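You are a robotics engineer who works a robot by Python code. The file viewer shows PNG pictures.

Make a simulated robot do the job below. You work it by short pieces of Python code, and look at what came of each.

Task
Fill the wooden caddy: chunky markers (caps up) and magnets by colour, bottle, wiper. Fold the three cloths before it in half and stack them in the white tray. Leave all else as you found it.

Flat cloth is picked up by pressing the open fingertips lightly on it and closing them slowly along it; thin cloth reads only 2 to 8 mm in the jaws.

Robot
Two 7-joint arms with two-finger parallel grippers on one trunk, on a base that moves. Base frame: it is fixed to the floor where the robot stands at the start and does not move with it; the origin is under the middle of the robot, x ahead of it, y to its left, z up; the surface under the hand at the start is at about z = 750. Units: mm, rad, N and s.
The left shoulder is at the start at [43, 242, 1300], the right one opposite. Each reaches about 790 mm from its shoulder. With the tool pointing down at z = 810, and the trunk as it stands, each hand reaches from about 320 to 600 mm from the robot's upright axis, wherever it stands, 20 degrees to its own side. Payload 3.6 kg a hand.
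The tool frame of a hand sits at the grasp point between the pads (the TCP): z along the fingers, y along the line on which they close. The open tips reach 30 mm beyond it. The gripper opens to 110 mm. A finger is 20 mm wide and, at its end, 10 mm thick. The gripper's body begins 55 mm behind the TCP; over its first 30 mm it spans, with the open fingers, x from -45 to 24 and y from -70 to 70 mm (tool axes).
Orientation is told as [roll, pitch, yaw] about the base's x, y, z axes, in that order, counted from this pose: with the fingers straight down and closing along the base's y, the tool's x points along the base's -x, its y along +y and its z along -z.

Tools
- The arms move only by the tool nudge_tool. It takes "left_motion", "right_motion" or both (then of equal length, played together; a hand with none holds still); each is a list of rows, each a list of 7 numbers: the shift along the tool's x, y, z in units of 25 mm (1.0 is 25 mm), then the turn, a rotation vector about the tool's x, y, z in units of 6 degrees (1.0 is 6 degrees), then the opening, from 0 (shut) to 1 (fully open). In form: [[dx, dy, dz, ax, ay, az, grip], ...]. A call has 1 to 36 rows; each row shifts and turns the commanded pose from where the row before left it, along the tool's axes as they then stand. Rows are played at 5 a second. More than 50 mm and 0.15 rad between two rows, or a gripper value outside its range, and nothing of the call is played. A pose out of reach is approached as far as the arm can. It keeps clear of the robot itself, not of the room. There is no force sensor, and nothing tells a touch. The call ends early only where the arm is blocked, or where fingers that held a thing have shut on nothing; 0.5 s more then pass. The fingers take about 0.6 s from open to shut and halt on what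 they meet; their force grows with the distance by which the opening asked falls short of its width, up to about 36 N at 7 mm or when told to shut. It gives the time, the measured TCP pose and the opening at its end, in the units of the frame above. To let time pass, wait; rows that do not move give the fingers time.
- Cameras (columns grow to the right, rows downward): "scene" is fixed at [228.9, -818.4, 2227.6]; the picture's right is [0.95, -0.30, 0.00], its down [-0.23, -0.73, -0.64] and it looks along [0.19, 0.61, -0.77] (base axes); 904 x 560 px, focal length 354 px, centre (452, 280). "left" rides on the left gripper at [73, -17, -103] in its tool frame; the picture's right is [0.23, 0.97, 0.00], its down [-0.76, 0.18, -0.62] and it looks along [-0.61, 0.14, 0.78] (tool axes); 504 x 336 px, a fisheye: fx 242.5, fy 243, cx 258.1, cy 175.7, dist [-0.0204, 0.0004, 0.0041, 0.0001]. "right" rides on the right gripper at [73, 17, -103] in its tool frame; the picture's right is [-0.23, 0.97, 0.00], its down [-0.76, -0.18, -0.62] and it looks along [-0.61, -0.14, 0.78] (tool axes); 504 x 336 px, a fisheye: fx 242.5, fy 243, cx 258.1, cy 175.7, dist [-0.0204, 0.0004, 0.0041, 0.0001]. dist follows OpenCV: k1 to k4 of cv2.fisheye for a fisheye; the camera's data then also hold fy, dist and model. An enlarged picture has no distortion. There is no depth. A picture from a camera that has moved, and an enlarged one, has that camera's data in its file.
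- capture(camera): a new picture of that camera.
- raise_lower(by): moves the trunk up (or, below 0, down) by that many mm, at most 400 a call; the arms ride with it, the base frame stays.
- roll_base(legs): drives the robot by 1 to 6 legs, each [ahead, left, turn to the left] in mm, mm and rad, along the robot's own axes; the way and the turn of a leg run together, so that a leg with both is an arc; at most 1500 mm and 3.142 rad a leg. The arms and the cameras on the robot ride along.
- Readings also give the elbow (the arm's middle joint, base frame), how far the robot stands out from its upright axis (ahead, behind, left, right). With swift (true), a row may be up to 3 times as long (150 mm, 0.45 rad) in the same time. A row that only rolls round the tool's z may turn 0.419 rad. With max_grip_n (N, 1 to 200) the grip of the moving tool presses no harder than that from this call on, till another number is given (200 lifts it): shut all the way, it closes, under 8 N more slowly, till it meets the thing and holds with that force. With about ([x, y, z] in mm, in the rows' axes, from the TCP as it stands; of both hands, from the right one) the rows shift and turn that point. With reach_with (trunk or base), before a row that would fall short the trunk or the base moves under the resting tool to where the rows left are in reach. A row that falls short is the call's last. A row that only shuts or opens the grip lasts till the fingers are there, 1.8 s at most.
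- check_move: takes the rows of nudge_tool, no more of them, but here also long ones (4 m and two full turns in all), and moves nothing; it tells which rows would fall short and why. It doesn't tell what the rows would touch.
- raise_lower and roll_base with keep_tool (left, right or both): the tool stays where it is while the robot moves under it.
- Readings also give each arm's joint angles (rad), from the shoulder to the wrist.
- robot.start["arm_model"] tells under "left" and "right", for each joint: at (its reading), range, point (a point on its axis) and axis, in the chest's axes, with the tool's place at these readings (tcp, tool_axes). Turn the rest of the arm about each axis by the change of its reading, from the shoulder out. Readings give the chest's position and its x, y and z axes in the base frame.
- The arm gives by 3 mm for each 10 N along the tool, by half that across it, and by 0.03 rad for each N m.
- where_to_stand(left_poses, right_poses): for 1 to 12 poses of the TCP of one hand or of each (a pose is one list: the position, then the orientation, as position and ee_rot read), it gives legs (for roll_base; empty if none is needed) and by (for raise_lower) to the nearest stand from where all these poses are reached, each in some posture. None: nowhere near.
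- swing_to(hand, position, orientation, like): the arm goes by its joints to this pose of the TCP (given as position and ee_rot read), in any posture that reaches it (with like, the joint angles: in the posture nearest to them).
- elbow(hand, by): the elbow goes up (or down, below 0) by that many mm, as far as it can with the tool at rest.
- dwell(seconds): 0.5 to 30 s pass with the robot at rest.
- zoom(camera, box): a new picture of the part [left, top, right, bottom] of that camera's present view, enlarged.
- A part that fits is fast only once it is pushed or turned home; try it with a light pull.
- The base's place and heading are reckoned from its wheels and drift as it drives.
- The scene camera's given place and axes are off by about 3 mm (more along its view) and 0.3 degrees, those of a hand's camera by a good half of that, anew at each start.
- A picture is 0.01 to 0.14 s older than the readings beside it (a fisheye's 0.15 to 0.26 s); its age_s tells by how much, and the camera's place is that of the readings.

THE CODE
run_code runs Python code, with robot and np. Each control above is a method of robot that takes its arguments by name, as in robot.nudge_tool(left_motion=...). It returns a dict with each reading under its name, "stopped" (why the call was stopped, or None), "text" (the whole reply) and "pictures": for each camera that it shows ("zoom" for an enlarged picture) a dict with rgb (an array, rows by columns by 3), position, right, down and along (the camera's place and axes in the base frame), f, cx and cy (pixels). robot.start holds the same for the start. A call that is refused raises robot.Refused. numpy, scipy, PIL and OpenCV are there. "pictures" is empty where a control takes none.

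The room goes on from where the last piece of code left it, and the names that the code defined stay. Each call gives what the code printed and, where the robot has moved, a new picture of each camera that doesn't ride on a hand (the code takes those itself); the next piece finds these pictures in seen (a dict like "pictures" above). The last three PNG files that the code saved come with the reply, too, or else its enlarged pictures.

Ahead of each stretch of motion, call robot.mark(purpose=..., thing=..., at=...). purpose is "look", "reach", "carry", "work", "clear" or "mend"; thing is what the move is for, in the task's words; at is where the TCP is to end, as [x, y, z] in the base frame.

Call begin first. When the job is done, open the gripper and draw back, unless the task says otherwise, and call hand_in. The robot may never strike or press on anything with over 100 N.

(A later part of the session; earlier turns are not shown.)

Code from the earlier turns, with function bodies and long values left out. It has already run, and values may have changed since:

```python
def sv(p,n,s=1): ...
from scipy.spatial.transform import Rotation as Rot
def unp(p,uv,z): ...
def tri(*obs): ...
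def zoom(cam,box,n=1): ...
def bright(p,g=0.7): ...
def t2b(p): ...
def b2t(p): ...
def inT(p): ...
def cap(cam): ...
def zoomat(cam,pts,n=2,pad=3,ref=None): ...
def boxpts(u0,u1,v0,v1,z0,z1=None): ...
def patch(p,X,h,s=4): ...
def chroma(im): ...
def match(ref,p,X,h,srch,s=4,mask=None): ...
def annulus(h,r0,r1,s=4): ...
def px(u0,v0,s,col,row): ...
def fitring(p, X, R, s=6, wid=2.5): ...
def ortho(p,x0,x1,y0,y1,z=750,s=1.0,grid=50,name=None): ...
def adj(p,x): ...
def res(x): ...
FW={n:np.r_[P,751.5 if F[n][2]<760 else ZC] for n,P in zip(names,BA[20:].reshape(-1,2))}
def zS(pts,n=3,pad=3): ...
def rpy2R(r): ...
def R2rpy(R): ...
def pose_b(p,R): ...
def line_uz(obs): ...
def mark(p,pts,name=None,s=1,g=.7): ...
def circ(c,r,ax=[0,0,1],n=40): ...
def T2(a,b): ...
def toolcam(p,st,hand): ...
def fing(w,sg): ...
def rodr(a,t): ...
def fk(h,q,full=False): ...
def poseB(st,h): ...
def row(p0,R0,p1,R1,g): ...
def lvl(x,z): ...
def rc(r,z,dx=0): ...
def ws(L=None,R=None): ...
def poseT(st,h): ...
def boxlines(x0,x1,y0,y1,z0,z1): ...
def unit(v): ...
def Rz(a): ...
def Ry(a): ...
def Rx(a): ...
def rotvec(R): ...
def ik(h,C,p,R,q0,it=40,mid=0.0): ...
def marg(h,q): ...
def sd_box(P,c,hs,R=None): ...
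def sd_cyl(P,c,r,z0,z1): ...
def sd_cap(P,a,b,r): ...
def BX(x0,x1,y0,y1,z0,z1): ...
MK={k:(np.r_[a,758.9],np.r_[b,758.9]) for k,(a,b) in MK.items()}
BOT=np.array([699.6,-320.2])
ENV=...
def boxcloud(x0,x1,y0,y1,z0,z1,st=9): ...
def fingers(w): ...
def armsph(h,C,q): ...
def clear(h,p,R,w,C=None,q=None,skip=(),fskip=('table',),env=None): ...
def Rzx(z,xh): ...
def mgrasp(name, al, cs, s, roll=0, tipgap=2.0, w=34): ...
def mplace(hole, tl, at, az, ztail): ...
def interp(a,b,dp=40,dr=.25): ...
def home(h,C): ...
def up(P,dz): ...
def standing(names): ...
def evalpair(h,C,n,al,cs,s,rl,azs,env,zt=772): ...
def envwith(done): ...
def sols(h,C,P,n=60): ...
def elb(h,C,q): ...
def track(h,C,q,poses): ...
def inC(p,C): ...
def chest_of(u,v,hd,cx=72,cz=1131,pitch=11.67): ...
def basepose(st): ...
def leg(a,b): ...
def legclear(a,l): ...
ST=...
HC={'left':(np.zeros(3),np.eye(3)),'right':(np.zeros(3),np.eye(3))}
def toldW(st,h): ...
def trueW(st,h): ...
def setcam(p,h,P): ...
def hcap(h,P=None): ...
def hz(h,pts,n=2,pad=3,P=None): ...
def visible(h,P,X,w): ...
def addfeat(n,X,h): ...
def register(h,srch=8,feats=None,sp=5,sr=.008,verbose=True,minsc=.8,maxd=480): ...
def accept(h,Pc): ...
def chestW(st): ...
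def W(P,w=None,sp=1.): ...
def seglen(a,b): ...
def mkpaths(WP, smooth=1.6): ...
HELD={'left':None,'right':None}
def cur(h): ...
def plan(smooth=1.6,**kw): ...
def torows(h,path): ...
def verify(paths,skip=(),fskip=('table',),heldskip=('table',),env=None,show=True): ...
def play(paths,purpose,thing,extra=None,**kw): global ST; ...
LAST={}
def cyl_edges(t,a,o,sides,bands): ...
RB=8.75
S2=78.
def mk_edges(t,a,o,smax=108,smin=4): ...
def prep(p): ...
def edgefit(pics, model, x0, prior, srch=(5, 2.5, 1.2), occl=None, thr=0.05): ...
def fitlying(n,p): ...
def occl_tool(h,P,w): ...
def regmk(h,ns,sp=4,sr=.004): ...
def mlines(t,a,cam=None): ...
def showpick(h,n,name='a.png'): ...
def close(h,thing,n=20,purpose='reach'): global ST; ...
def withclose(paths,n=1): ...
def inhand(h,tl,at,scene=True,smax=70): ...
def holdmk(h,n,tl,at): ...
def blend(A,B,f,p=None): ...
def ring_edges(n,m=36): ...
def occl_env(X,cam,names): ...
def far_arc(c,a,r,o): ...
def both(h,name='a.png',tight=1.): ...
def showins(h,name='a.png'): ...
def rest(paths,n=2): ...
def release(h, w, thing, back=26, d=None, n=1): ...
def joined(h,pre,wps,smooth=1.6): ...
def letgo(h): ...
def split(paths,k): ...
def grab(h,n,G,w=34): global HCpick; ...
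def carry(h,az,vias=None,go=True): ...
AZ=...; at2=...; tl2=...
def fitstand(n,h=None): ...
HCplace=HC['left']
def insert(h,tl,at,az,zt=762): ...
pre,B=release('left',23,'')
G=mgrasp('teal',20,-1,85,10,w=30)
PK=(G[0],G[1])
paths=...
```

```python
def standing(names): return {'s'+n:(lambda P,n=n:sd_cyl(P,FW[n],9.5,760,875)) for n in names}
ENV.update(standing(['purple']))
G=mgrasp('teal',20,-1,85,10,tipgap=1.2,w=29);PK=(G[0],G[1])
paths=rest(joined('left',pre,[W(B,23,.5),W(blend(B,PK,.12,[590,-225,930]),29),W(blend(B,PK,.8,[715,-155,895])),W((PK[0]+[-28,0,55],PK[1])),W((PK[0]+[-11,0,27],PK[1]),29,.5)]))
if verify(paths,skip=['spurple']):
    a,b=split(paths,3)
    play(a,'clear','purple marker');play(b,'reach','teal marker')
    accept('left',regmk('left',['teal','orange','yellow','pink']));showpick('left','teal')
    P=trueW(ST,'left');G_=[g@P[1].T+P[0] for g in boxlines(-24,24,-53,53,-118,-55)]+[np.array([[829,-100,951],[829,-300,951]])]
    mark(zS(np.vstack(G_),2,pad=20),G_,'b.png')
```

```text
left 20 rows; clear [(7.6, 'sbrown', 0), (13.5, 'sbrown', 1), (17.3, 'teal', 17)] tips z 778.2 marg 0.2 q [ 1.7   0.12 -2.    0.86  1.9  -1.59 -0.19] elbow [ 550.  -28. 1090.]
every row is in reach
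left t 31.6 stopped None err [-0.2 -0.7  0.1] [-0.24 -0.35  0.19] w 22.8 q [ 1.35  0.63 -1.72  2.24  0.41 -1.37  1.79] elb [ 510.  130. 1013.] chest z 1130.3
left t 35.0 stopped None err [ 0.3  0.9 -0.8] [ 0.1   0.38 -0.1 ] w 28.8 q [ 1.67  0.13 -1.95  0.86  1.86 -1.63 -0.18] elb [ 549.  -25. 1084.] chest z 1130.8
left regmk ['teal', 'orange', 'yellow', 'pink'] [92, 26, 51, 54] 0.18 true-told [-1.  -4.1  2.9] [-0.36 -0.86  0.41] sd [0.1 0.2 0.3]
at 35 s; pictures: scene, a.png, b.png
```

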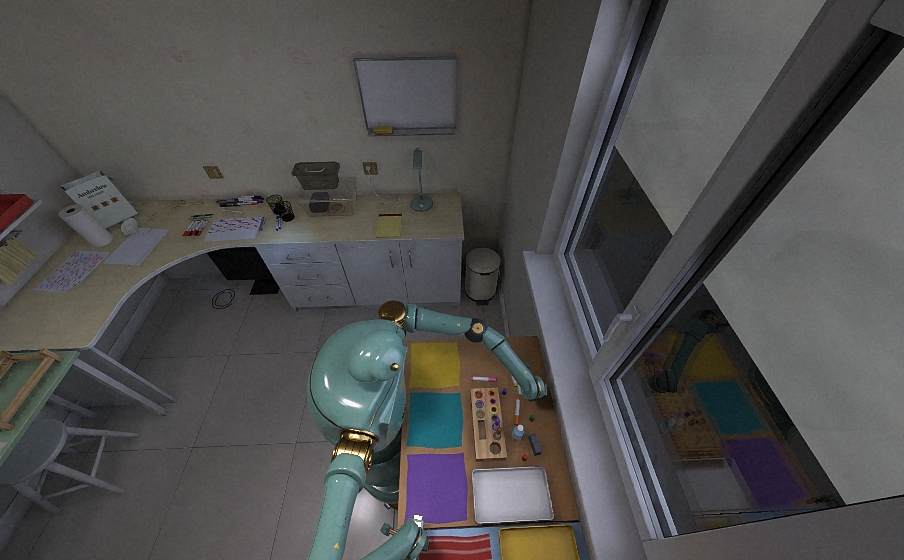

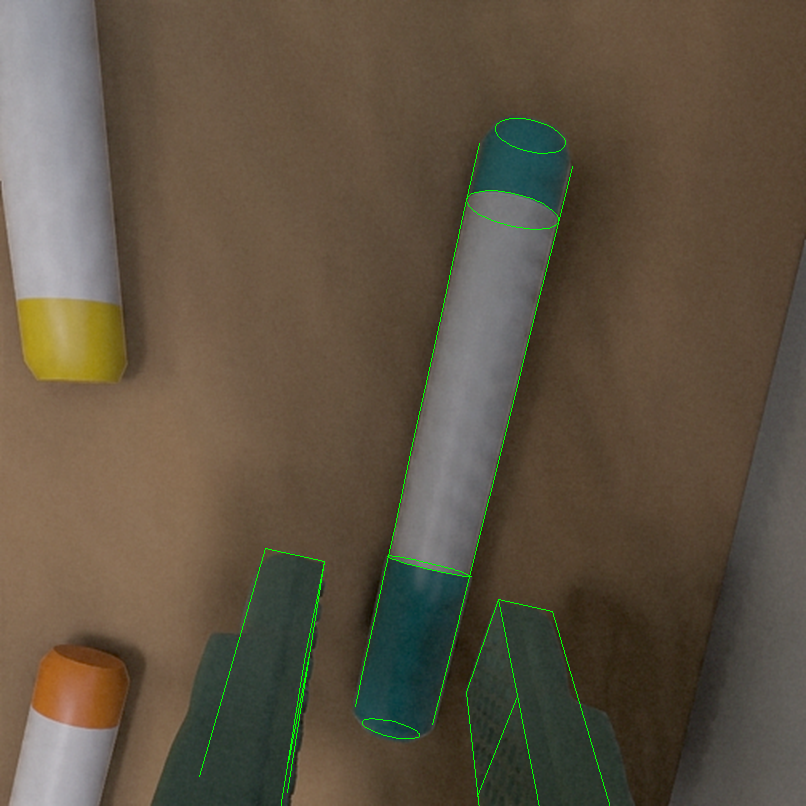

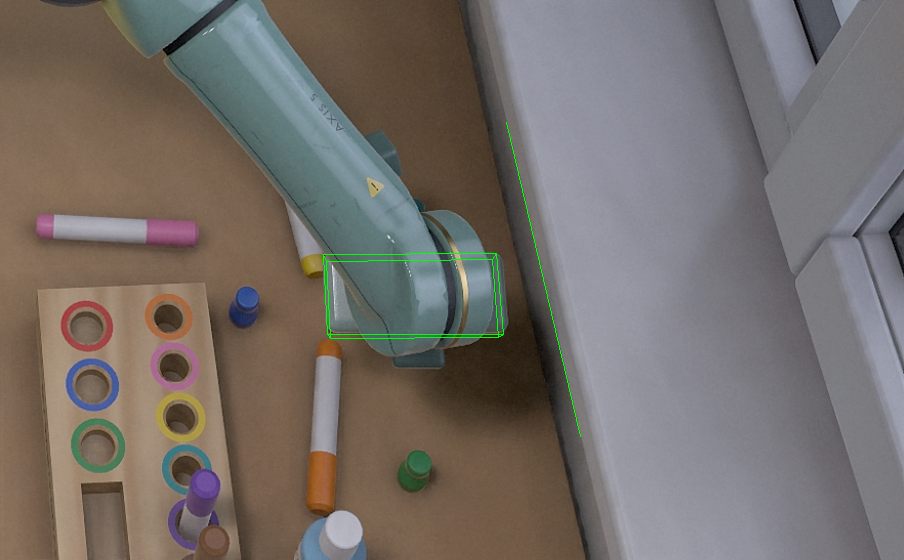

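```python
def grab(h,n,G,w=34,via=None):
    global HCpick
    HCpick=HC[h]
    paths=withclose(plan(smooth=1.2,**{h:([W((G[0]+via,G[1]),w,.3)] if via is not None else [])+[W((G[0],G[1]),w,.35)]}))
    if not verify(paths,skip=[n]): return False
    play(paths,'reach',n+' marker',max_grip_n=20)
    if not 14.5<ST[h+'_gripper_width']<19: print('BAD GRASP');return False
    P=trueW(ST,h);t,c=MK[n];tl=P[1].T@(t-P[0]);at=P[1].T@unit(c-t);tl[1]=0;at[1]=0;at=unit(at)
    g=tl+at*88;at=unit(at+unit(np.cross([0,1,0],at))*.015);holdmk(h,n,g-at*88,at);return True
if grab('left','teal',G,29,via=np.array([-3.,0,16])):
    AZ=-35
    v=lambda c,PL:[W((c[0]+[-12,0,28],c[1]),0,.6),W(blend(c,PL,.15,[735,-160,875])),W(blend(c,PL,.7,[635,-195,925]))]
    if carry('left',AZ,v): tl2,at2=both('left')
```

```text
left 5 rows; clear [(21.8, 'sill', 0), (24.0, 'sill', 1), (24.9, 'sill', 3)] tips z 751.2 marg 0.45 q [ 1.6   0.05 -1.94  0.66  1.83 -1.56 -0.3 ] elbow [ 541.  -49. 1061.]
every row is in reach
left t 37.5 stopped None err [ 0.   0.  -0.6] [-0.16  0.02  0.11] w 16.8 q [ 1.58  0.05 -1.92  0.64  1.82 -1.56 -0.33] elb [ 540.  -48. 1058.] chest z 1130.7
left 19 rows; clear [(7.9, 'held:caddy', 16), (7.9, 'held:caddy', 17), (7.9, 'held:caddy', 18)] tips z 760.4 marg 0.2 q [ 1.24  0.67 -1.66  2.27  0.15 -1.42  1.89] elbow [492. 146. 991.]
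every row is in reach
left t 41.3 stopped None err [-0.6 -0.7 -0.6] [-0.12 -0.19  0.21] w 16.8 q [ 1.25  0.67 -1.69  2.27  0.15 -1.45  1.92] elb [493. 144. 994.] chest z 1131.0
both [-0.913  0.168 -0.392  0.002  0.002] pose [0.8 0.1 0. ] [ 0.12 -0.11  0.03] [71, 73, 36, 36, 36, 31] 0.07 
 tail-hole [ 0.5 -1.   8.5] axis [-0.003  0.001  1.   ] HC [ 1.3 -1.3  2.1] [-0.34  0.06 -0.12]
at 41 s; pictures: scene, a.png
```

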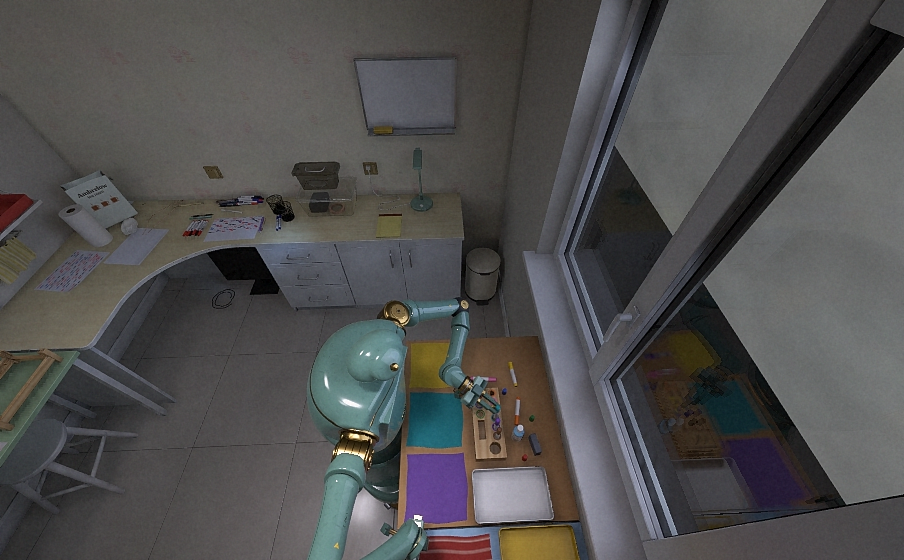

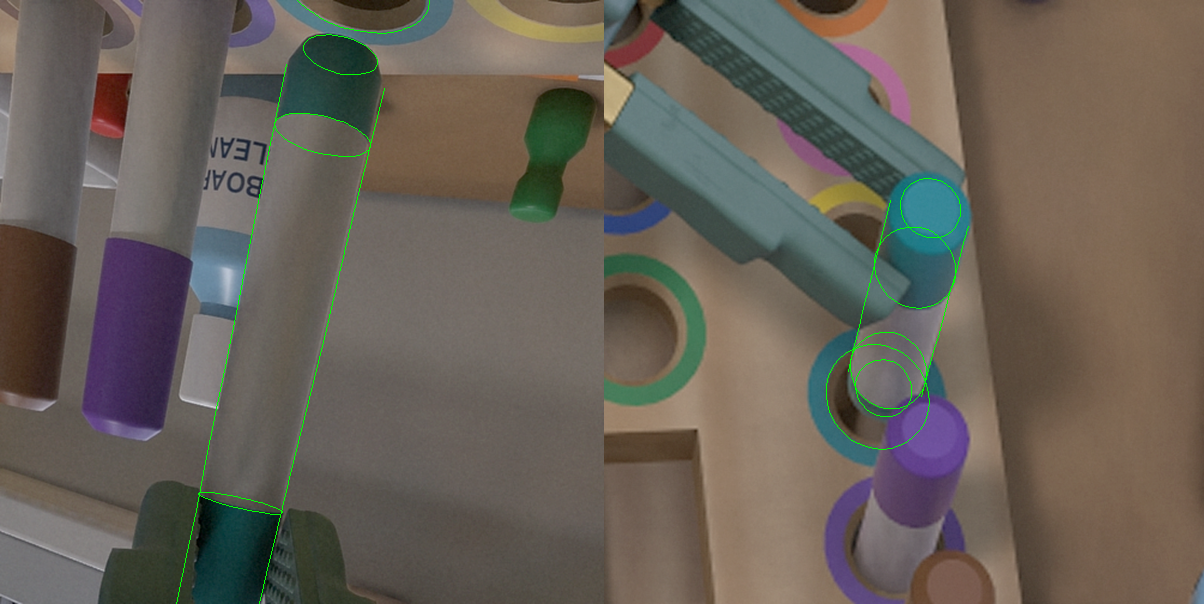

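```python
HCplace=HC['left']
def seated(h):
    e=toldW(ST,h)[0]-LAST[h][0];return ST['stopped'] is None and e[2]<2.5 and np.hypot(e[0],e[1])<2.5
def nextmk(h,n,G,vias,regs,w=34,hc=None):
    n0=letgo(h);pre,B=release(h,23,'');PK=(G[0],G[1])
    paths=rest(joined(h,pre,[W(B,23,.5)]+vias(B,PK)+[W(up(PK,60),w),W(up(PK,30),w,.6)]))
    if verify(paths,skip=['s'+n0]):
        a,b=split(paths,3)
        play(a,'clear',n0+' marker');play(b,'reach',n+' marker')
        accept(h,regmk(h,regs));showpick(h,n,'b.png');return True
insert('left',tl2,at2,AZ,762.5)
if seated('left'):
    G=mgrasp('yellow',35,-1,88)
    nextmk('left','yellow',G,lambda B,PK:[W(blend(B,PK,.15,[590,-195,905]),34),W(blend(B,PK,.6,[665,-70,895]),34)],['yellow','orange','pink'])
```

```text
left 7 rows; clear [(8.7, 'spurple', 4), (8.7, 'spurple', 5), (8.7, 'spurple', 6)] tips z 839.0 marg 0.25 q [ 1.2   0.66 -1.74  2.17  0.   -1.36  1.96] elbow [487. 143. 979.]
every row is in reach
left t 43.1 stopped None err [0.4 0.8 0.1] [-0.   -0.19 -0.19] w 16.8 q [ 1.2   0.66 -1.75  2.18 -0.   -1.36  1.96] elb [486. 144. 978.] chest z 1130.2
tail [  0.7   0.7 -33.4] [-0.003  0.     1.   ]
left 27 rows; clear [(7.9, 'spurple', 0), (14.2, 'spurple', 1), (19.4, 'yellow', 24)] tips z 782.0 marg 0.12 q [ 1.18  0.96 -1.18  1.37  2.16 -1.26  2.39] elbow [ 455.  222. 1023.]
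every row is in reach
left t 44.3 stopped None err [-0.8 -0.2  1. ] [ 0.28 -0.04  0.09] w 22.8 q [ 1.19  0.7  -1.75  2.27  0.03 -1.43  1.98] elb [481. 156. 981.] chest z 1130.8
left t 49.4 stopped None err [ 0.2 -0.5 -2. ] [0.14 0.35 0.09] w 33.0 q [ 1.18  0.96 -1.18  1.37  2.16 -1.26  2.39] elb [ 454.  222. 1023.] chest z 1130.8
left regmk ['yellow', 'pink'] [92, 92] 0.16 true-told [ 2.1 -2.2  5.4] [-0.25 -0.57  0.53] sd [0.1 0.2 0.5]
at 49 s; pictures: scene, a.png, b.png
```

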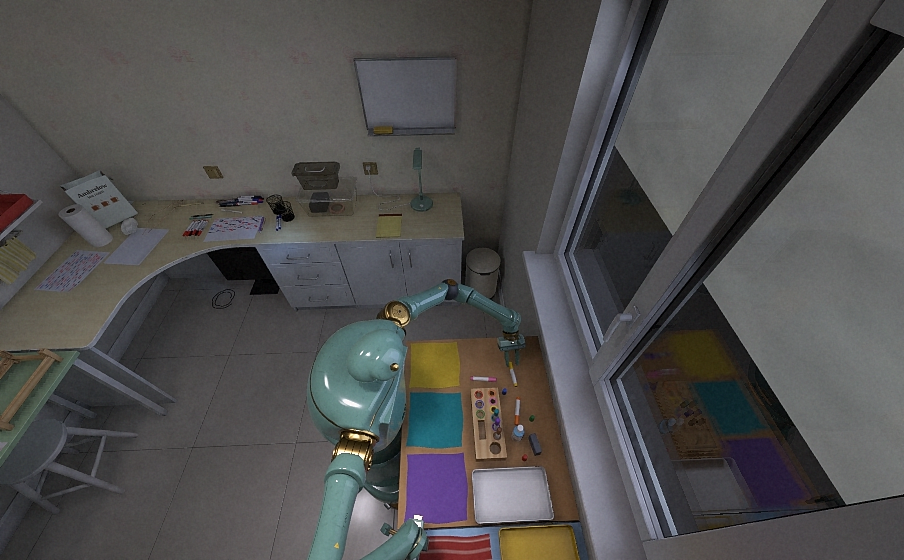

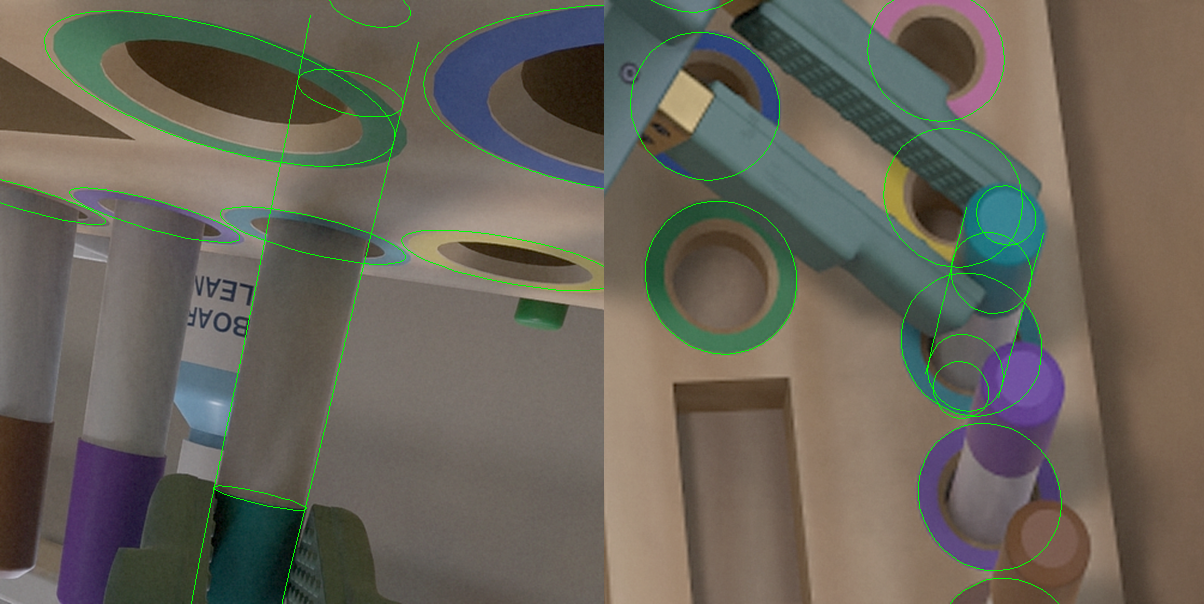

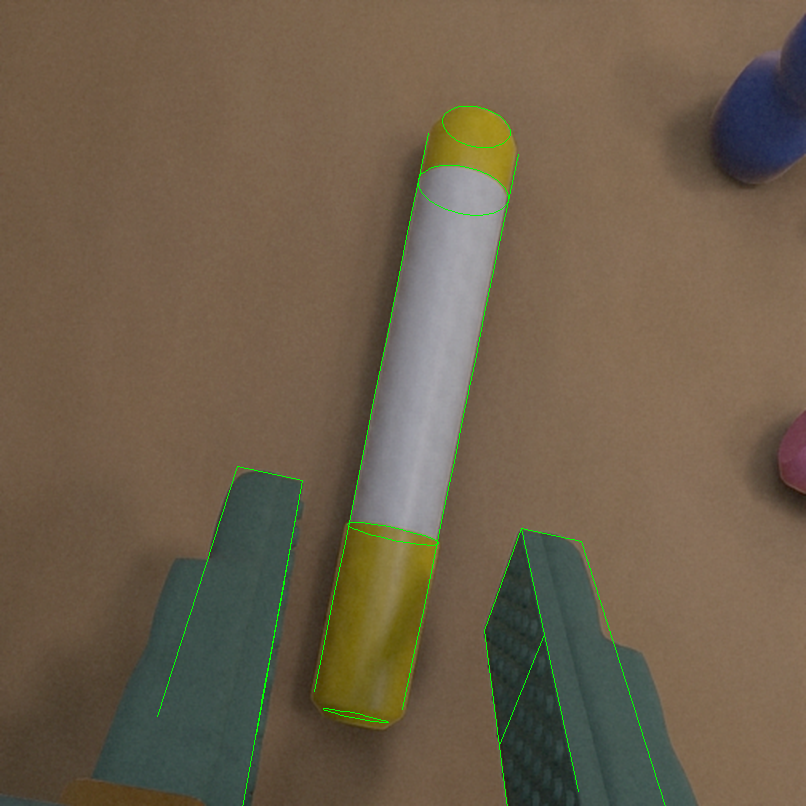

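```python
G=mgrasp('yellow',35,-1,88,tipgap=2.5)
if grab('left','yellow',G):
    AZ=-42
    v=lambda c,PL:[W((c[0]+[-4,0,40],c[1]),0,.7),W(blend(c,PL,.55,[655,-90,900]))]
    if carry('left',AZ,v): tl2,at2=both('left')
```

```text
left 5 rows; clear [(57.8, 'table', 3), (57.8, 'table', 4), (58.4, 'pink', 2)] tips z 752.5 marg 0.61 q [ 1.14  0.92 -1.18  1.31  2.15 -1.22  2.32] elbow [ 455.  214. 1011.]
every row is in reach
left t 51.9 stopped None err [-0.3 -0.1  0.6] [-0.46 -0.26  0.27] w 16.8 q [ 1.12  0.92 -1.17  1.31  2.16 -1.22  2.3 ] elb [ 453.  214. 1009.] chest z 1130.8
left 26 rows; clear [(7.9, 'held:caddy', 23), (7.9, 'held:caddy', 24), (7.9, 'held:caddy', 25)] tips z 759.6 marg 0.16 q [ 1.21  0.82 -1.39  2.33  0.68 -1.28  1.44] elbow [ 476.  186. 1007.]
every row is in reach
left t 57.3 stopped None err [-0.3 -0.3 -0.4] [ 0.15  0.51 -0.09] w 16.8 q [ 1.22  0.82 -1.4   2.34  0.68 -1.29  1.44] elb [ 476.  187. 1009.] chest z 1130.9
both [-0.204 -1.596 -0.115 -0.031 -0.01 ] pose [-0.7 -0.   0.3] [-0.21  0.3  -0.16] [72, 74, 36, 36, 27] 0.09 
 tail-hole [-1.2 -0.6  9.4] axis [-0.015  0.014  1.   ] HC [ 0.6 -1.3  2.4] [-0.55  0.36 -0.28]
at 57 s; pictures: scene, a.png
```

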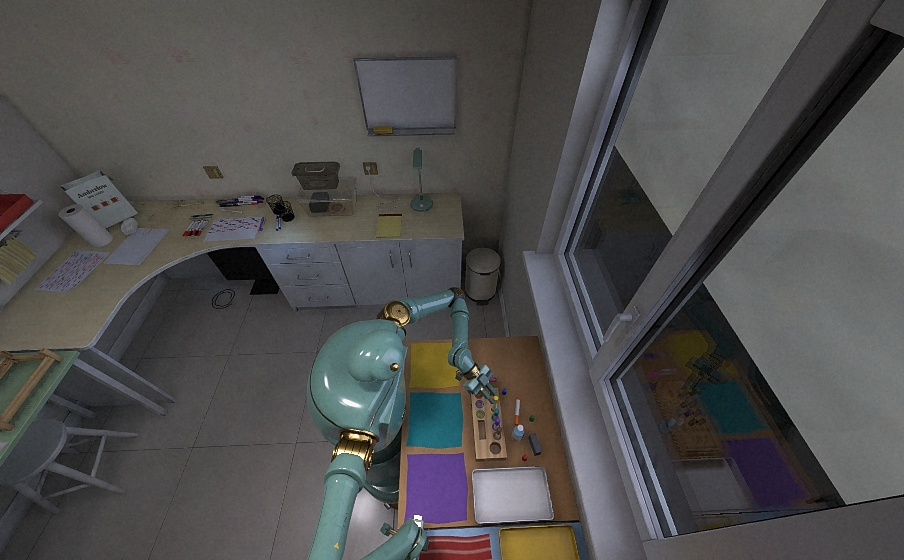

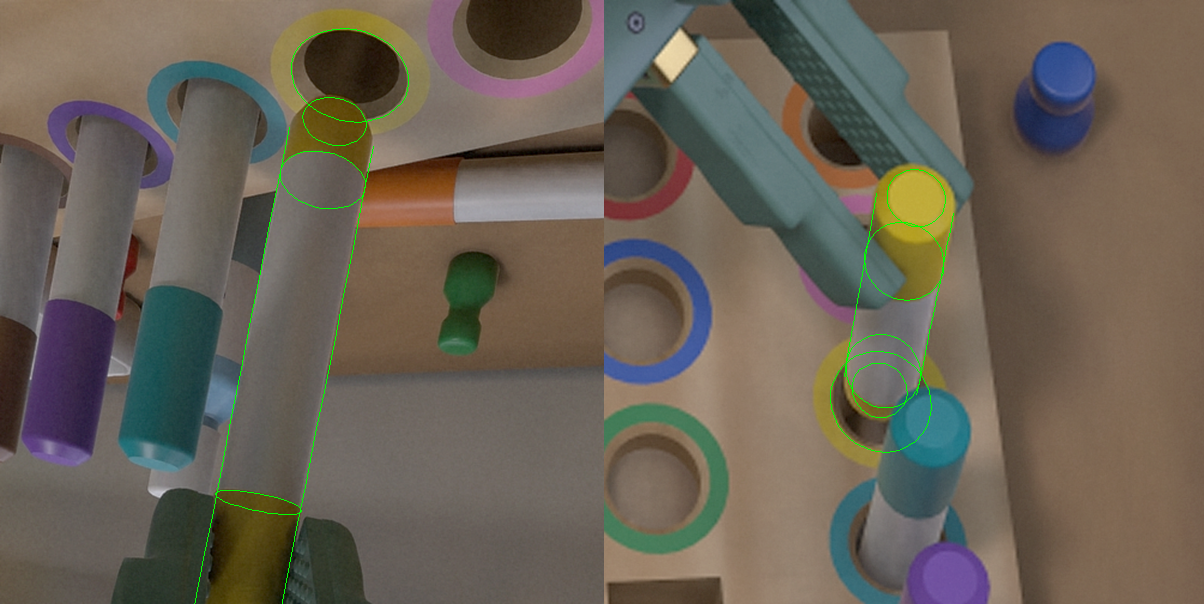

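```python
HCplace=HC['left']
insert('left',tl2,at2,AZ,762.5)
if seated('left'):
    G=mgrasp('pink',30,-1,88)
    nextmk('left','pink',G,lambda B,PK:[W(blend(B,PK,.2,[595,-170,900]),34),W(blend(B,PK,.75,[635,-95,885]),34)],['pink','orange'])
```

```text
left 7 rows; clear [(7.0, 'steal', 4), (7.0, 'steal', 5), (7.0, 'steal', 6)] tips z 841.8 marg 0.19 q [ 1.15  0.8  -1.44  2.25  0.57 -1.21  1.43] elbow [470. 182. 991.]
every row is in reach
left t 59.0 stopped None err [ 0.2 -0.  -0.1] [ 0.21 -0.26 -0.33] w 16.8 q [ 1.13  0.8  -1.43  2.25  0.56 -1.22  1.42] elb [468. 183. 988.] chest z 1130.9
tail [  0.6   0.3 -33.7] [-0.005 -0.004  1.   ]
left 19 rows; clear [(6.0, 'steal', 0), (11.5, 'steal', 1), (19.7, 'pink', 16)] tips z 782.0 marg 0.17 q [ 1.54  0.55 -1.67  1.23  2.51 -2.06  1.45] elbow [ 535.  105. 1060.]
every row is in reach
left t 60.3 stopped None err [-0.5  0.9 -0.2] [0.03 0.07 0.38] w 22.8 q [ 1.15  0.85 -1.41  2.34  0.64 -1.29  1.45] elb [463. 195. 997.] chest z 1130.9
left t 63.6 stopped None err [ 1.  -1.2  0.2] [-0.25 -0.16 -0.37] w 34.8 q [ 1.54  0.55 -1.68  1.24  2.5  -2.05  1.44] elb [ 534.  105. 1059.] chest z 1130.6
left regmk ['pink'] [92] 0.18 true-told [ 1.1 -3.   3.2] [-0.56  0.29  0.85] sd [0.2 0.2 0.5]
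at 64 s; pictures: scene, a.png, b.png
```

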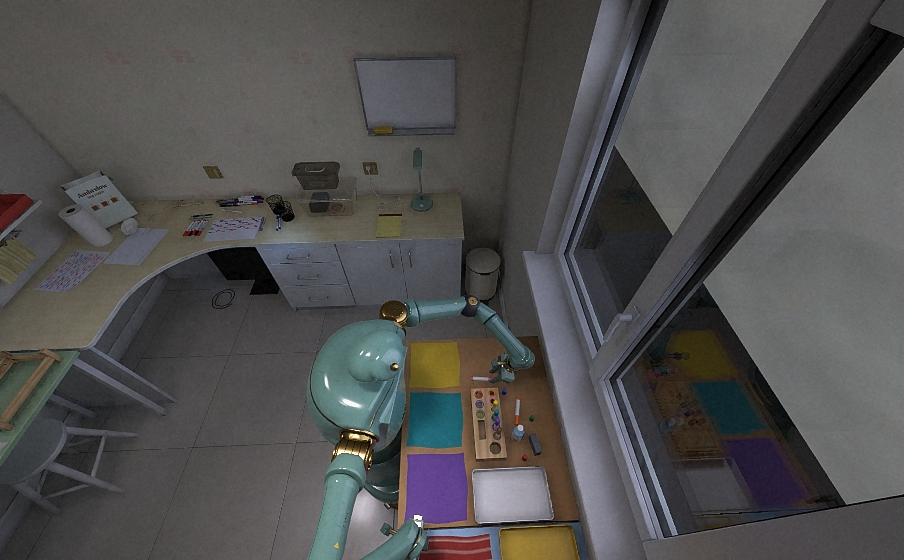

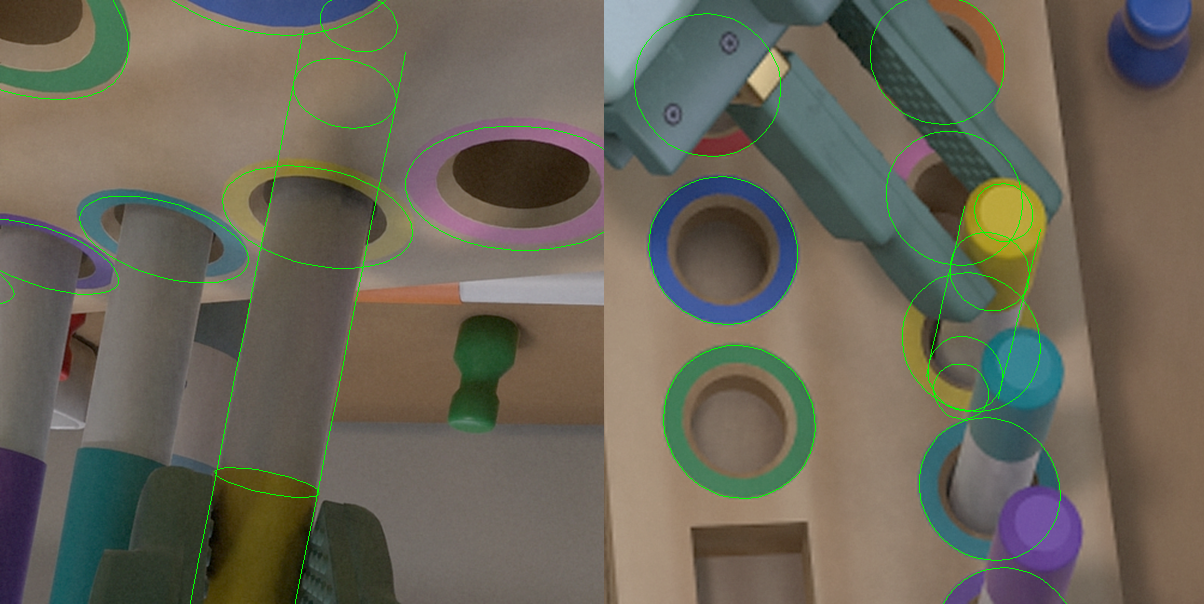

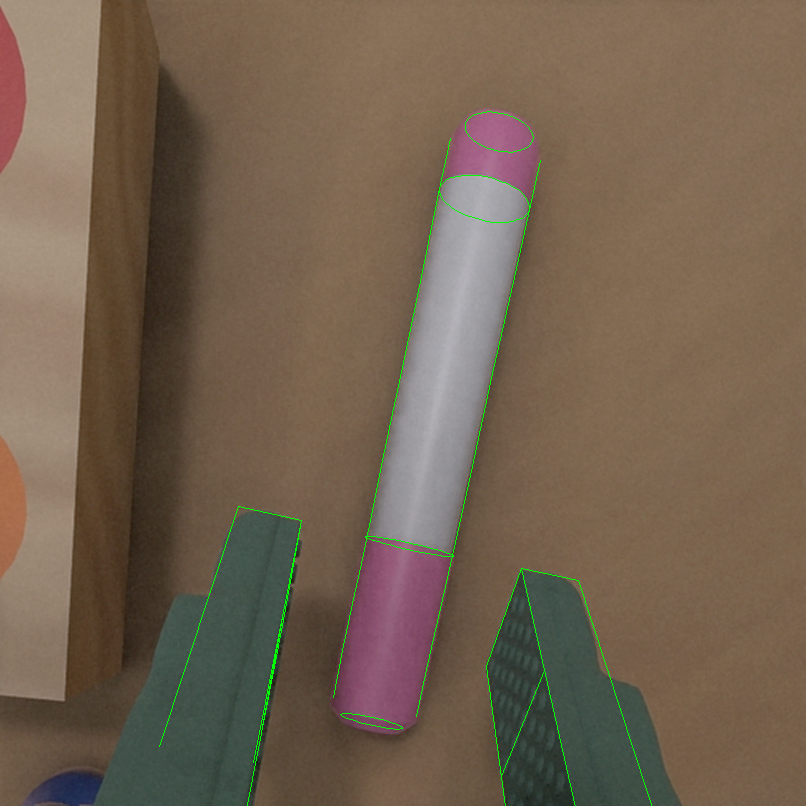

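```python
G=mgrasp('pink',30,-1,88,tipgap=2.3)
if grab('left','pink',G):
    AZ=-42
    v=lambda c,PL:[W(blend(c,PL,.04,c[0]+[0,0,45]),0,.7),W(blend(c,PL,.65,[625,-110,905]))]
    if carry('left',AZ,v): tl2,at2=both('left')
```

```text
left 5 rows; clear [(17.9, 'caddy', 1), (18.7, 'caddy', 2), (18.9, 'caddy', 0)] tips z 752.3 marg 0.36 q [ 1.48  0.52 -1.67  1.17  2.45 -2.02  1.38] elbow [ 533.   97. 1042.]
every row is in reach
left t 66.1 stopped None err [-0.9  0.2 -0. ] [0.22 0.12 0.27] w 16.8 q [ 1.48  0.53 -1.67  1.18  2.44 -2.02  1.39] elb [ 532.   98. 1041.] chest z 1130.6
left 18 rows; clear [(7.9, 'held:caddy', 15), (7.9, 'held:caddy', 16), (7.9, 'held:caddy', 17)] tips z 761.5 marg 0.11 q [ 1.09  0.97 -1.34  2.38  0.47 -1.1   1.4 ] elbow [ 441.  225. 1005.]
every row is in reach
left t 69.9 stopped None err [-0.3  0.5 -0.1] [-0.34 -0.08  0.16] w 16.8 q [ 1.07  0.97 -1.33  2.38  0.45 -1.11  1.4 ] elb [ 438.  225. 1002.] chest z 1130.6
both [-1.283 -1.457 -0.338 -0.013 -0.002] pose [1.2 0.4 0.3] [ 0.12 -0.06  0.1 ] [72, 73, 36, 28] 0.12 
 tail-hole [0.9 0.7 8.9] axis [-0.014  0.012  1.   ] HC [ 1.8 -0.8  2.7] [-0.43  0.3  -0.18]
at 70 s; pictures: scene, a.png
```

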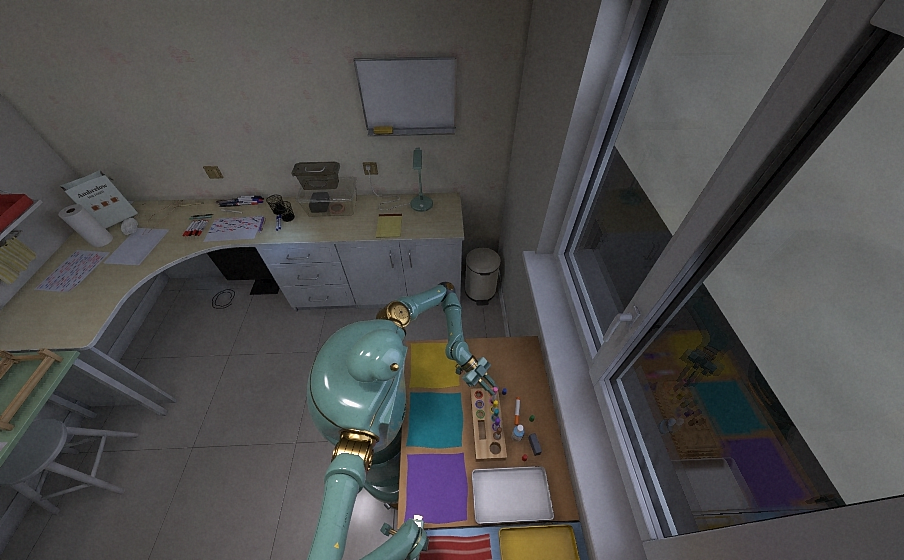

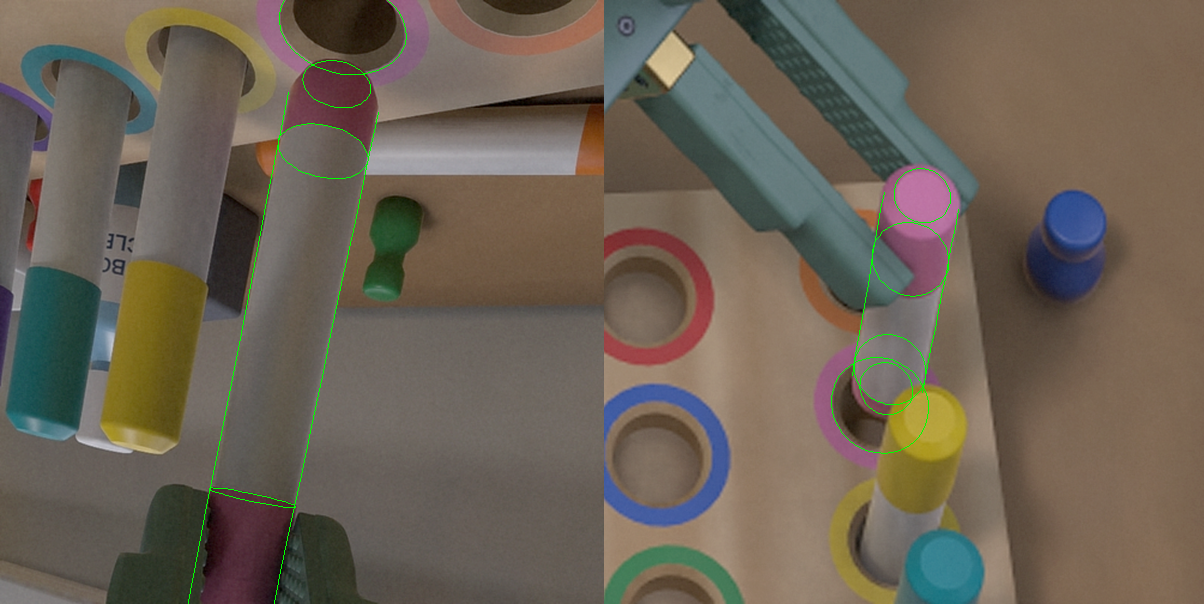

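```python
HCplace=HC['left']
insert('left',tl2,at2,AZ,762.5)
env=dict(ENV);env.update(standing(['pink']));res_=[]
e2={k:v for k,v in env.items() if k!='orange'}
for al in(5,10,13,16,20):
    for s in(52,58,64,70,76,82):
        for rl in(0,-6):
            p,R,tl,at=mgrasp('orange',al,-1,s,rl,w=30)
            c1=min(clear('left',p+[0,0,dz],R,30,skip=['orange'],env=env) for dz in(0,15,30))
            c2=clear('left',*mplace(FW['orange'],tl,at,-38,766),23,skip=['spink'],env=e2)
            res_.append((min(c1[0],c2[0]),al,s,rl,c1,c2))
for r in sorted(res_)[::-1][:10]: print(r)
```

```text
left 7 rows; clear [(6.7, 'syellow', 4), (6.7, 'syellow', 5), (6.7, 'syellow', 6)] tips z 841.2 marg 0.14 q [ 1.    0.94 -1.36  2.29  0.34 -1.02  1.39] elbow [433. 220. 986.]
every row is in reach
left t 71.6 stopped None err [ 0.4  0.1 -0.2] [ 0.09  0.01 -0.14] w 16.8 q [ 1.    0.94 -1.38  2.29  0.32 -1.02  1.4 ] elb [433. 221. 987.] chest z 1131.6
tail [  0.4   0.2 -33.8] [ 0.    -0.002  1.   ]
(12.2, 13, 64, 0, (12.2, 'bottle'), (12.3, 'table'))
(12.0, 16, 58, -6, (12.0, 'bottle'), (14.5, 'table'))
(12.0, 13, 64, -6, (12.0, 'bottle'), (12.9, 'table'))
(11.6, 10, 70, -6, (13.0, 'bottle'), (11.6, 'table'))
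(11.5, 16, 58, 0, (11.5, 'bottle'), (13.7, 'table'))
(11.1, 10, 70, 0, (11.7, 'bottle'), (11.1, 'table'))
(10.7, 5, 82, 0, (10.7, 'bottle'), (11.6, 'table'))
(10.6, 5, 82, -6, (10.6, 'bottle'), (11.9, 'table'))
(9.0, 20, 52, 0, (9.0, 'bottle'), (11.2, 'caddy'))
(8.5, 16, 52, -6, (17.3, 'bottle'), (8.5, 'table'))
at 72 s; pictures: scene, a.png
```

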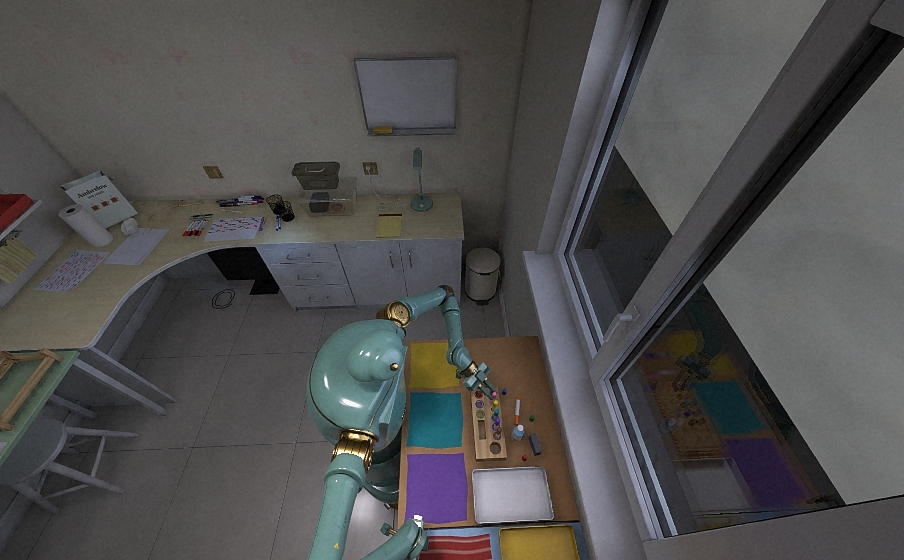

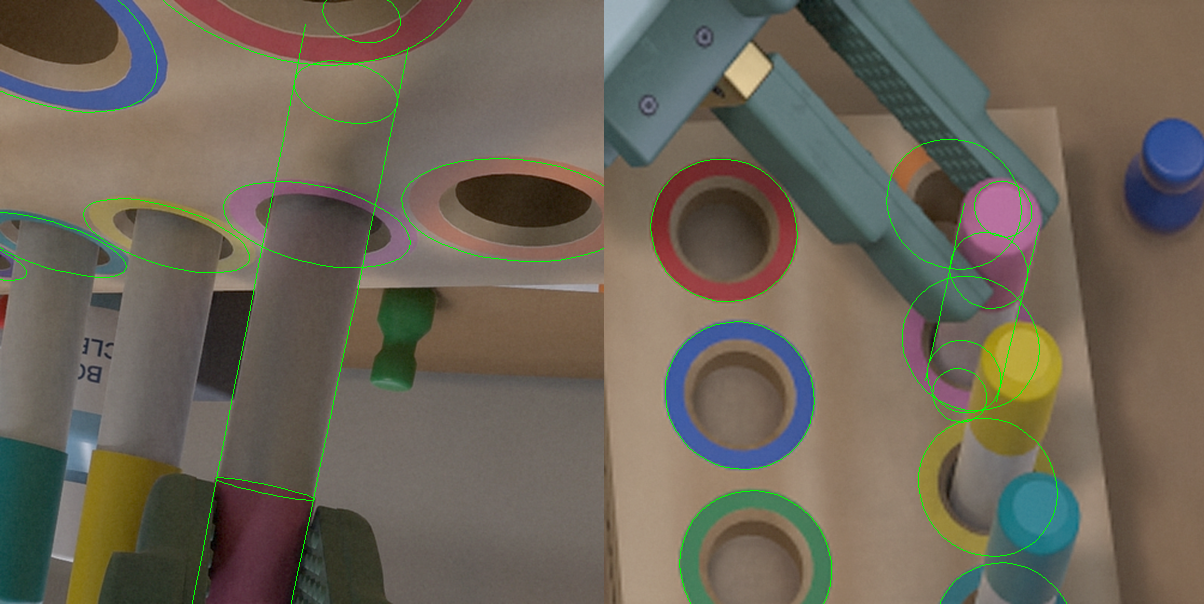

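```python
G=mgrasp('orange',13,-1,63,0,w=31);PK=(G[0],G[1]);print(PK[0])
n0=letgo('left');pre,B=release('left',23,'')
HCsave=HC['left']
paths=rest(joined('left',pre,[W(B,23,.5),W(blend(B,PK,.15,[605,-145,915]),31),W(blend(B,PK,.8,[705,-160,895])),W((PK[0]+[4,22,60],PK[1])),W((PK[0]+[2,9,30],PK[1]),31,.6)]))
if verify(paths,skip=['spink']):
    a,b=split(paths,3)
    play(a,'clear','pink marker');play(b,'reach','orange marker')
    accept('left',regmk('left',['orange']));showpick('left','orange')
    P=trueW(ST,'left');G_=[g@P[1].T+P[0] for g in boxlines(-24,24,-53,53,-118,-55)+boxlines(-45,-24,-18,18,-110,-62)]+[circ(np.r_[BOT,865],12)]
    mark(zS(np.vstack(G_),2,pad=20),G_,'b.png')
```

```text
[ 716.813 -231.537  783.481]
left 19 rows; clear [(5.7, 'syellow', 0), (11.7, 'syellow', 1), (18.7, 'orange', 16)] tips z 782.0 marg 0.14 q [ 1.62  0.09 -1.77  0.94  1.97 -1.78 -0.17] elbow [ 545.  -38. 1074.]
every row is in reach
left t 73.1 stopped None err [-0.4  0.3 -0.1] [-0.2   0.16  0.  ] w 22.8 q [ 1.03  1.01 -1.38  2.37  0.39 -1.04  1.37] elb [ 426.  236. 1003.] chest z 1131.5
left t 76.5 stopped None err [ 1.  -0.6 -0. ] [ 0.24  0.15 -0.03] w 30.9 q [ 1.59  0.09 -1.72  0.94  1.93 -1.82 -0.14] elb [ 543.  -38. 1066.] chest z 1131.5
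left regmk ['orange'] [81] 0.17 true-told [-1.  -4.4  3.1] [-0.31  0.28  0.46] sd [0.2 0.3 0.4]
at 76 s; pictures: scene, a.png, b.png
```

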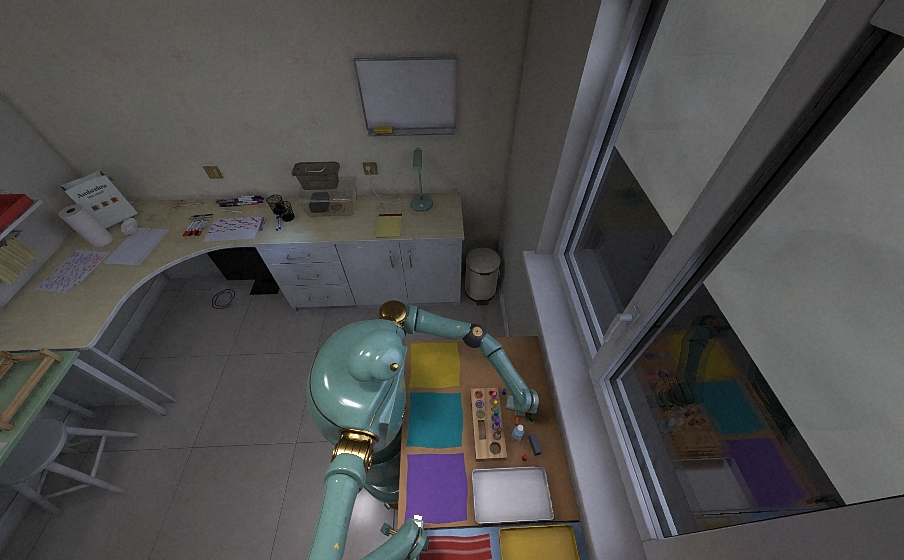

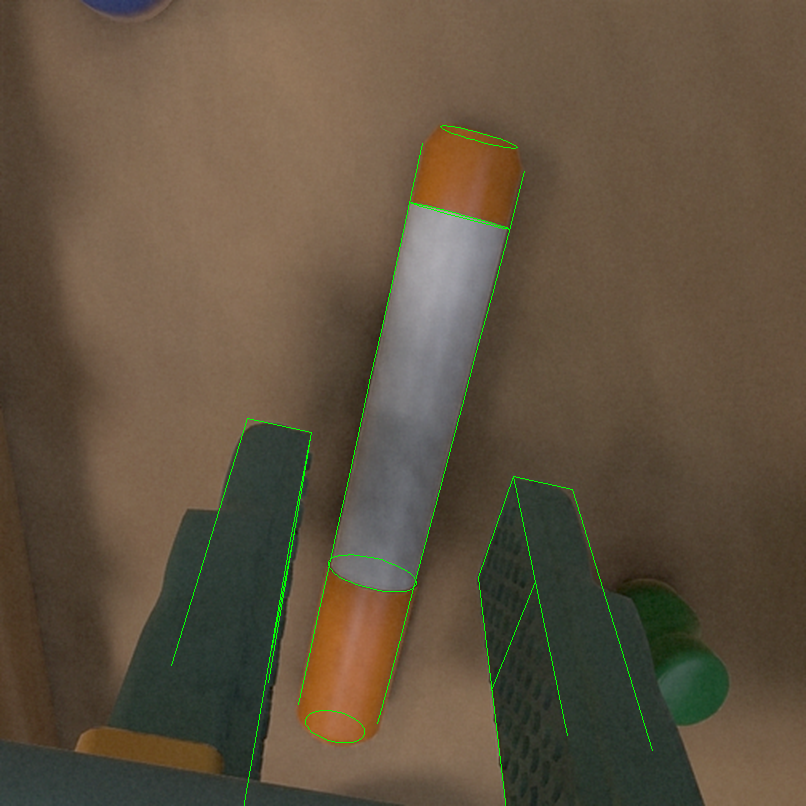

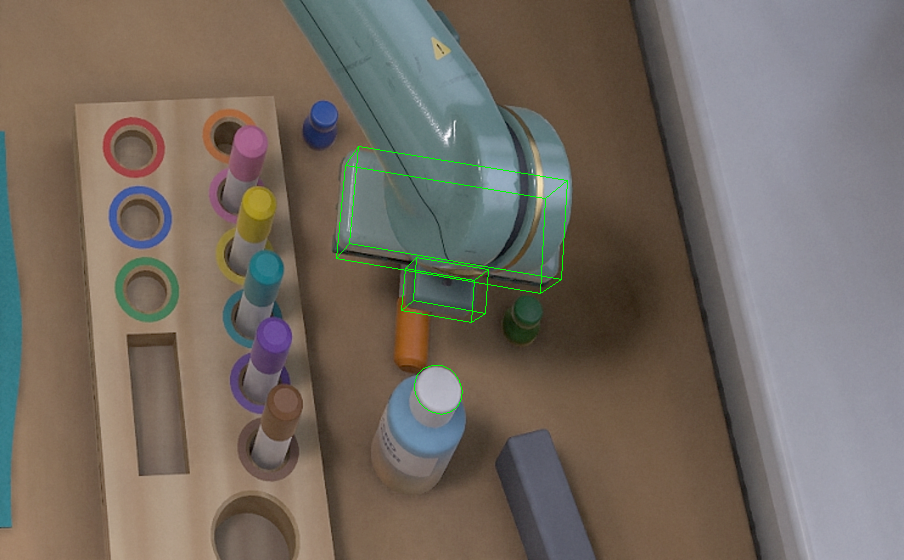

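```python
if grab('left','orange',G,31):
    P=trueW(ST,'left');t,c=MK['orange'];tl=P[1].T@(t-P[0]);at=P[1].T@unit(c-t);tl[1]=0;at[1]=0;holdmk('left','orange',tl,unit(at))
    v=lambda c,PL:[W((c[0]+[3,16,45],c[1]),0,.6),W(blend(c,PL,.12,[715,-165,875])),W(blend(c,PL,.7,[645,-115,900]))]
    for AZ in(-30,-36,-42): carry('left',AZ,v,go=False)
```

```text
left 5 rows; clear [(13.1, 'bottle', 3), (13.1, 'bottle', 4), (14.8, 'bottle', 2)] tips z 752.0 marg 0.44 q [ 1.53  0.04 -1.72  0.84  1.87 -1.76 -0.21] elbow [ 536.  -54. 1049.]
every row is in reach
left t 78.9 stopped None err [0.3 0.3 0.5] [-0.01 -0.25 -0.07] w 15.6 q [ 1.53  0.05 -1.72  0.87  1.85 -1.75 -0.21] elb [ 537.  -49. 1048.] chest z 1131.6
left 21 rows; clear [(6.0, 'spink', 18), (6.0, 'spink', 19), (6.0, 'spink', 20)] tips z 760.1 marg 0.15 q [ 0.64  0.94 -1.2   2.32 -0.29 -1.08  1.72] elbow [379. 231. 946.]
every row is in reach
left 21 rows; clear [(7.1, 'spink', 18), (7.1, 'spink', 19), (7.1, 'spink', 20)] tips z 760.0 marg 0.17 q [ 0.54  0.98 -1.06  2.3  -0.3  -0.85  1.58] elbow [362. 242. 948.]
every row is in reach
left 20 rows; clear [(7.9, 'held:caddy', 17), (7.9, 'held:caddy', 18), (7.9, 'held:caddy', 19)] tips z 760.2 marg 0.2 q [ 0.44  0.99 -0.9   2.27 -0.24 -0.61  1.38] elbow [347. 249. 946.]
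every row is in reach
at 79 s; pictures: scene
```

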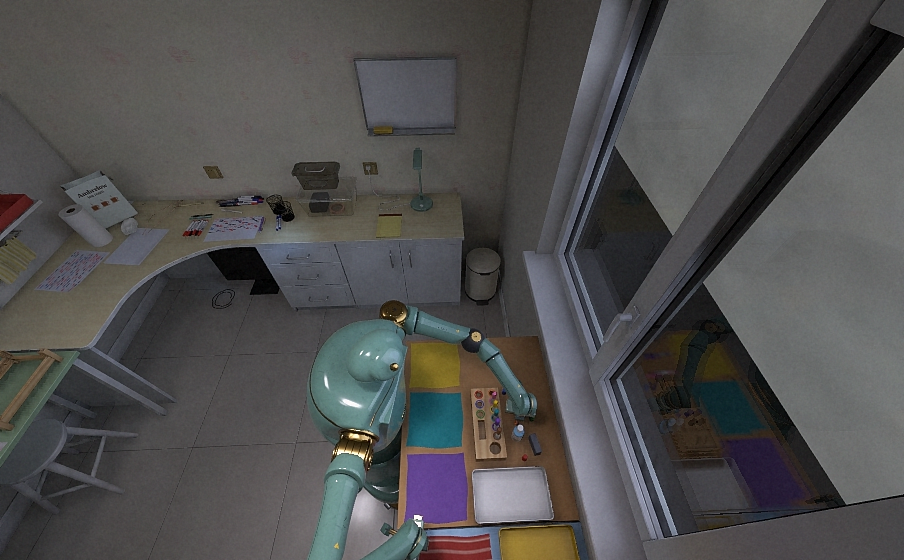

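```python
AZ=-40
if carry('left',AZ,v): tl2,at2=both('left')
```

```text
left 20 rows; clear [(7.9, 'held:caddy', 17), (7.9, 'held:caddy', 18), (7.9, 'held:caddy', 19)] tips z 760.3 marg 0.19 q [ 0.48  0.99 -0.95  2.28 -0.27 -0.69  1.46] elbow [352. 247. 947.]
every row is in reach
left t 83.0 stopped None err [-0.7  0.2 -0. ] [0.03 0.13 0.11] w 15.3 q [ 0.49  1.   -0.98  2.29 -0.3  -0.71  1.49] elb [353. 248. 949.] chest z 1130.8
both [-0.136  0.217 -0.22   0.    -0.007] pose [-0.4  0.1 -1.1] [-0.09 -0.2   0.16] [58, 78, 36, 36, 36] 0.11 
 tail-hole [-0.5  0.5  8.6] axis [-0.006 -0.005  1.   ] HC [ 1.4 -0.7  1.6] [-0.52  0.1  -0.01]
at 83 s; pictures: scene, a.png
```

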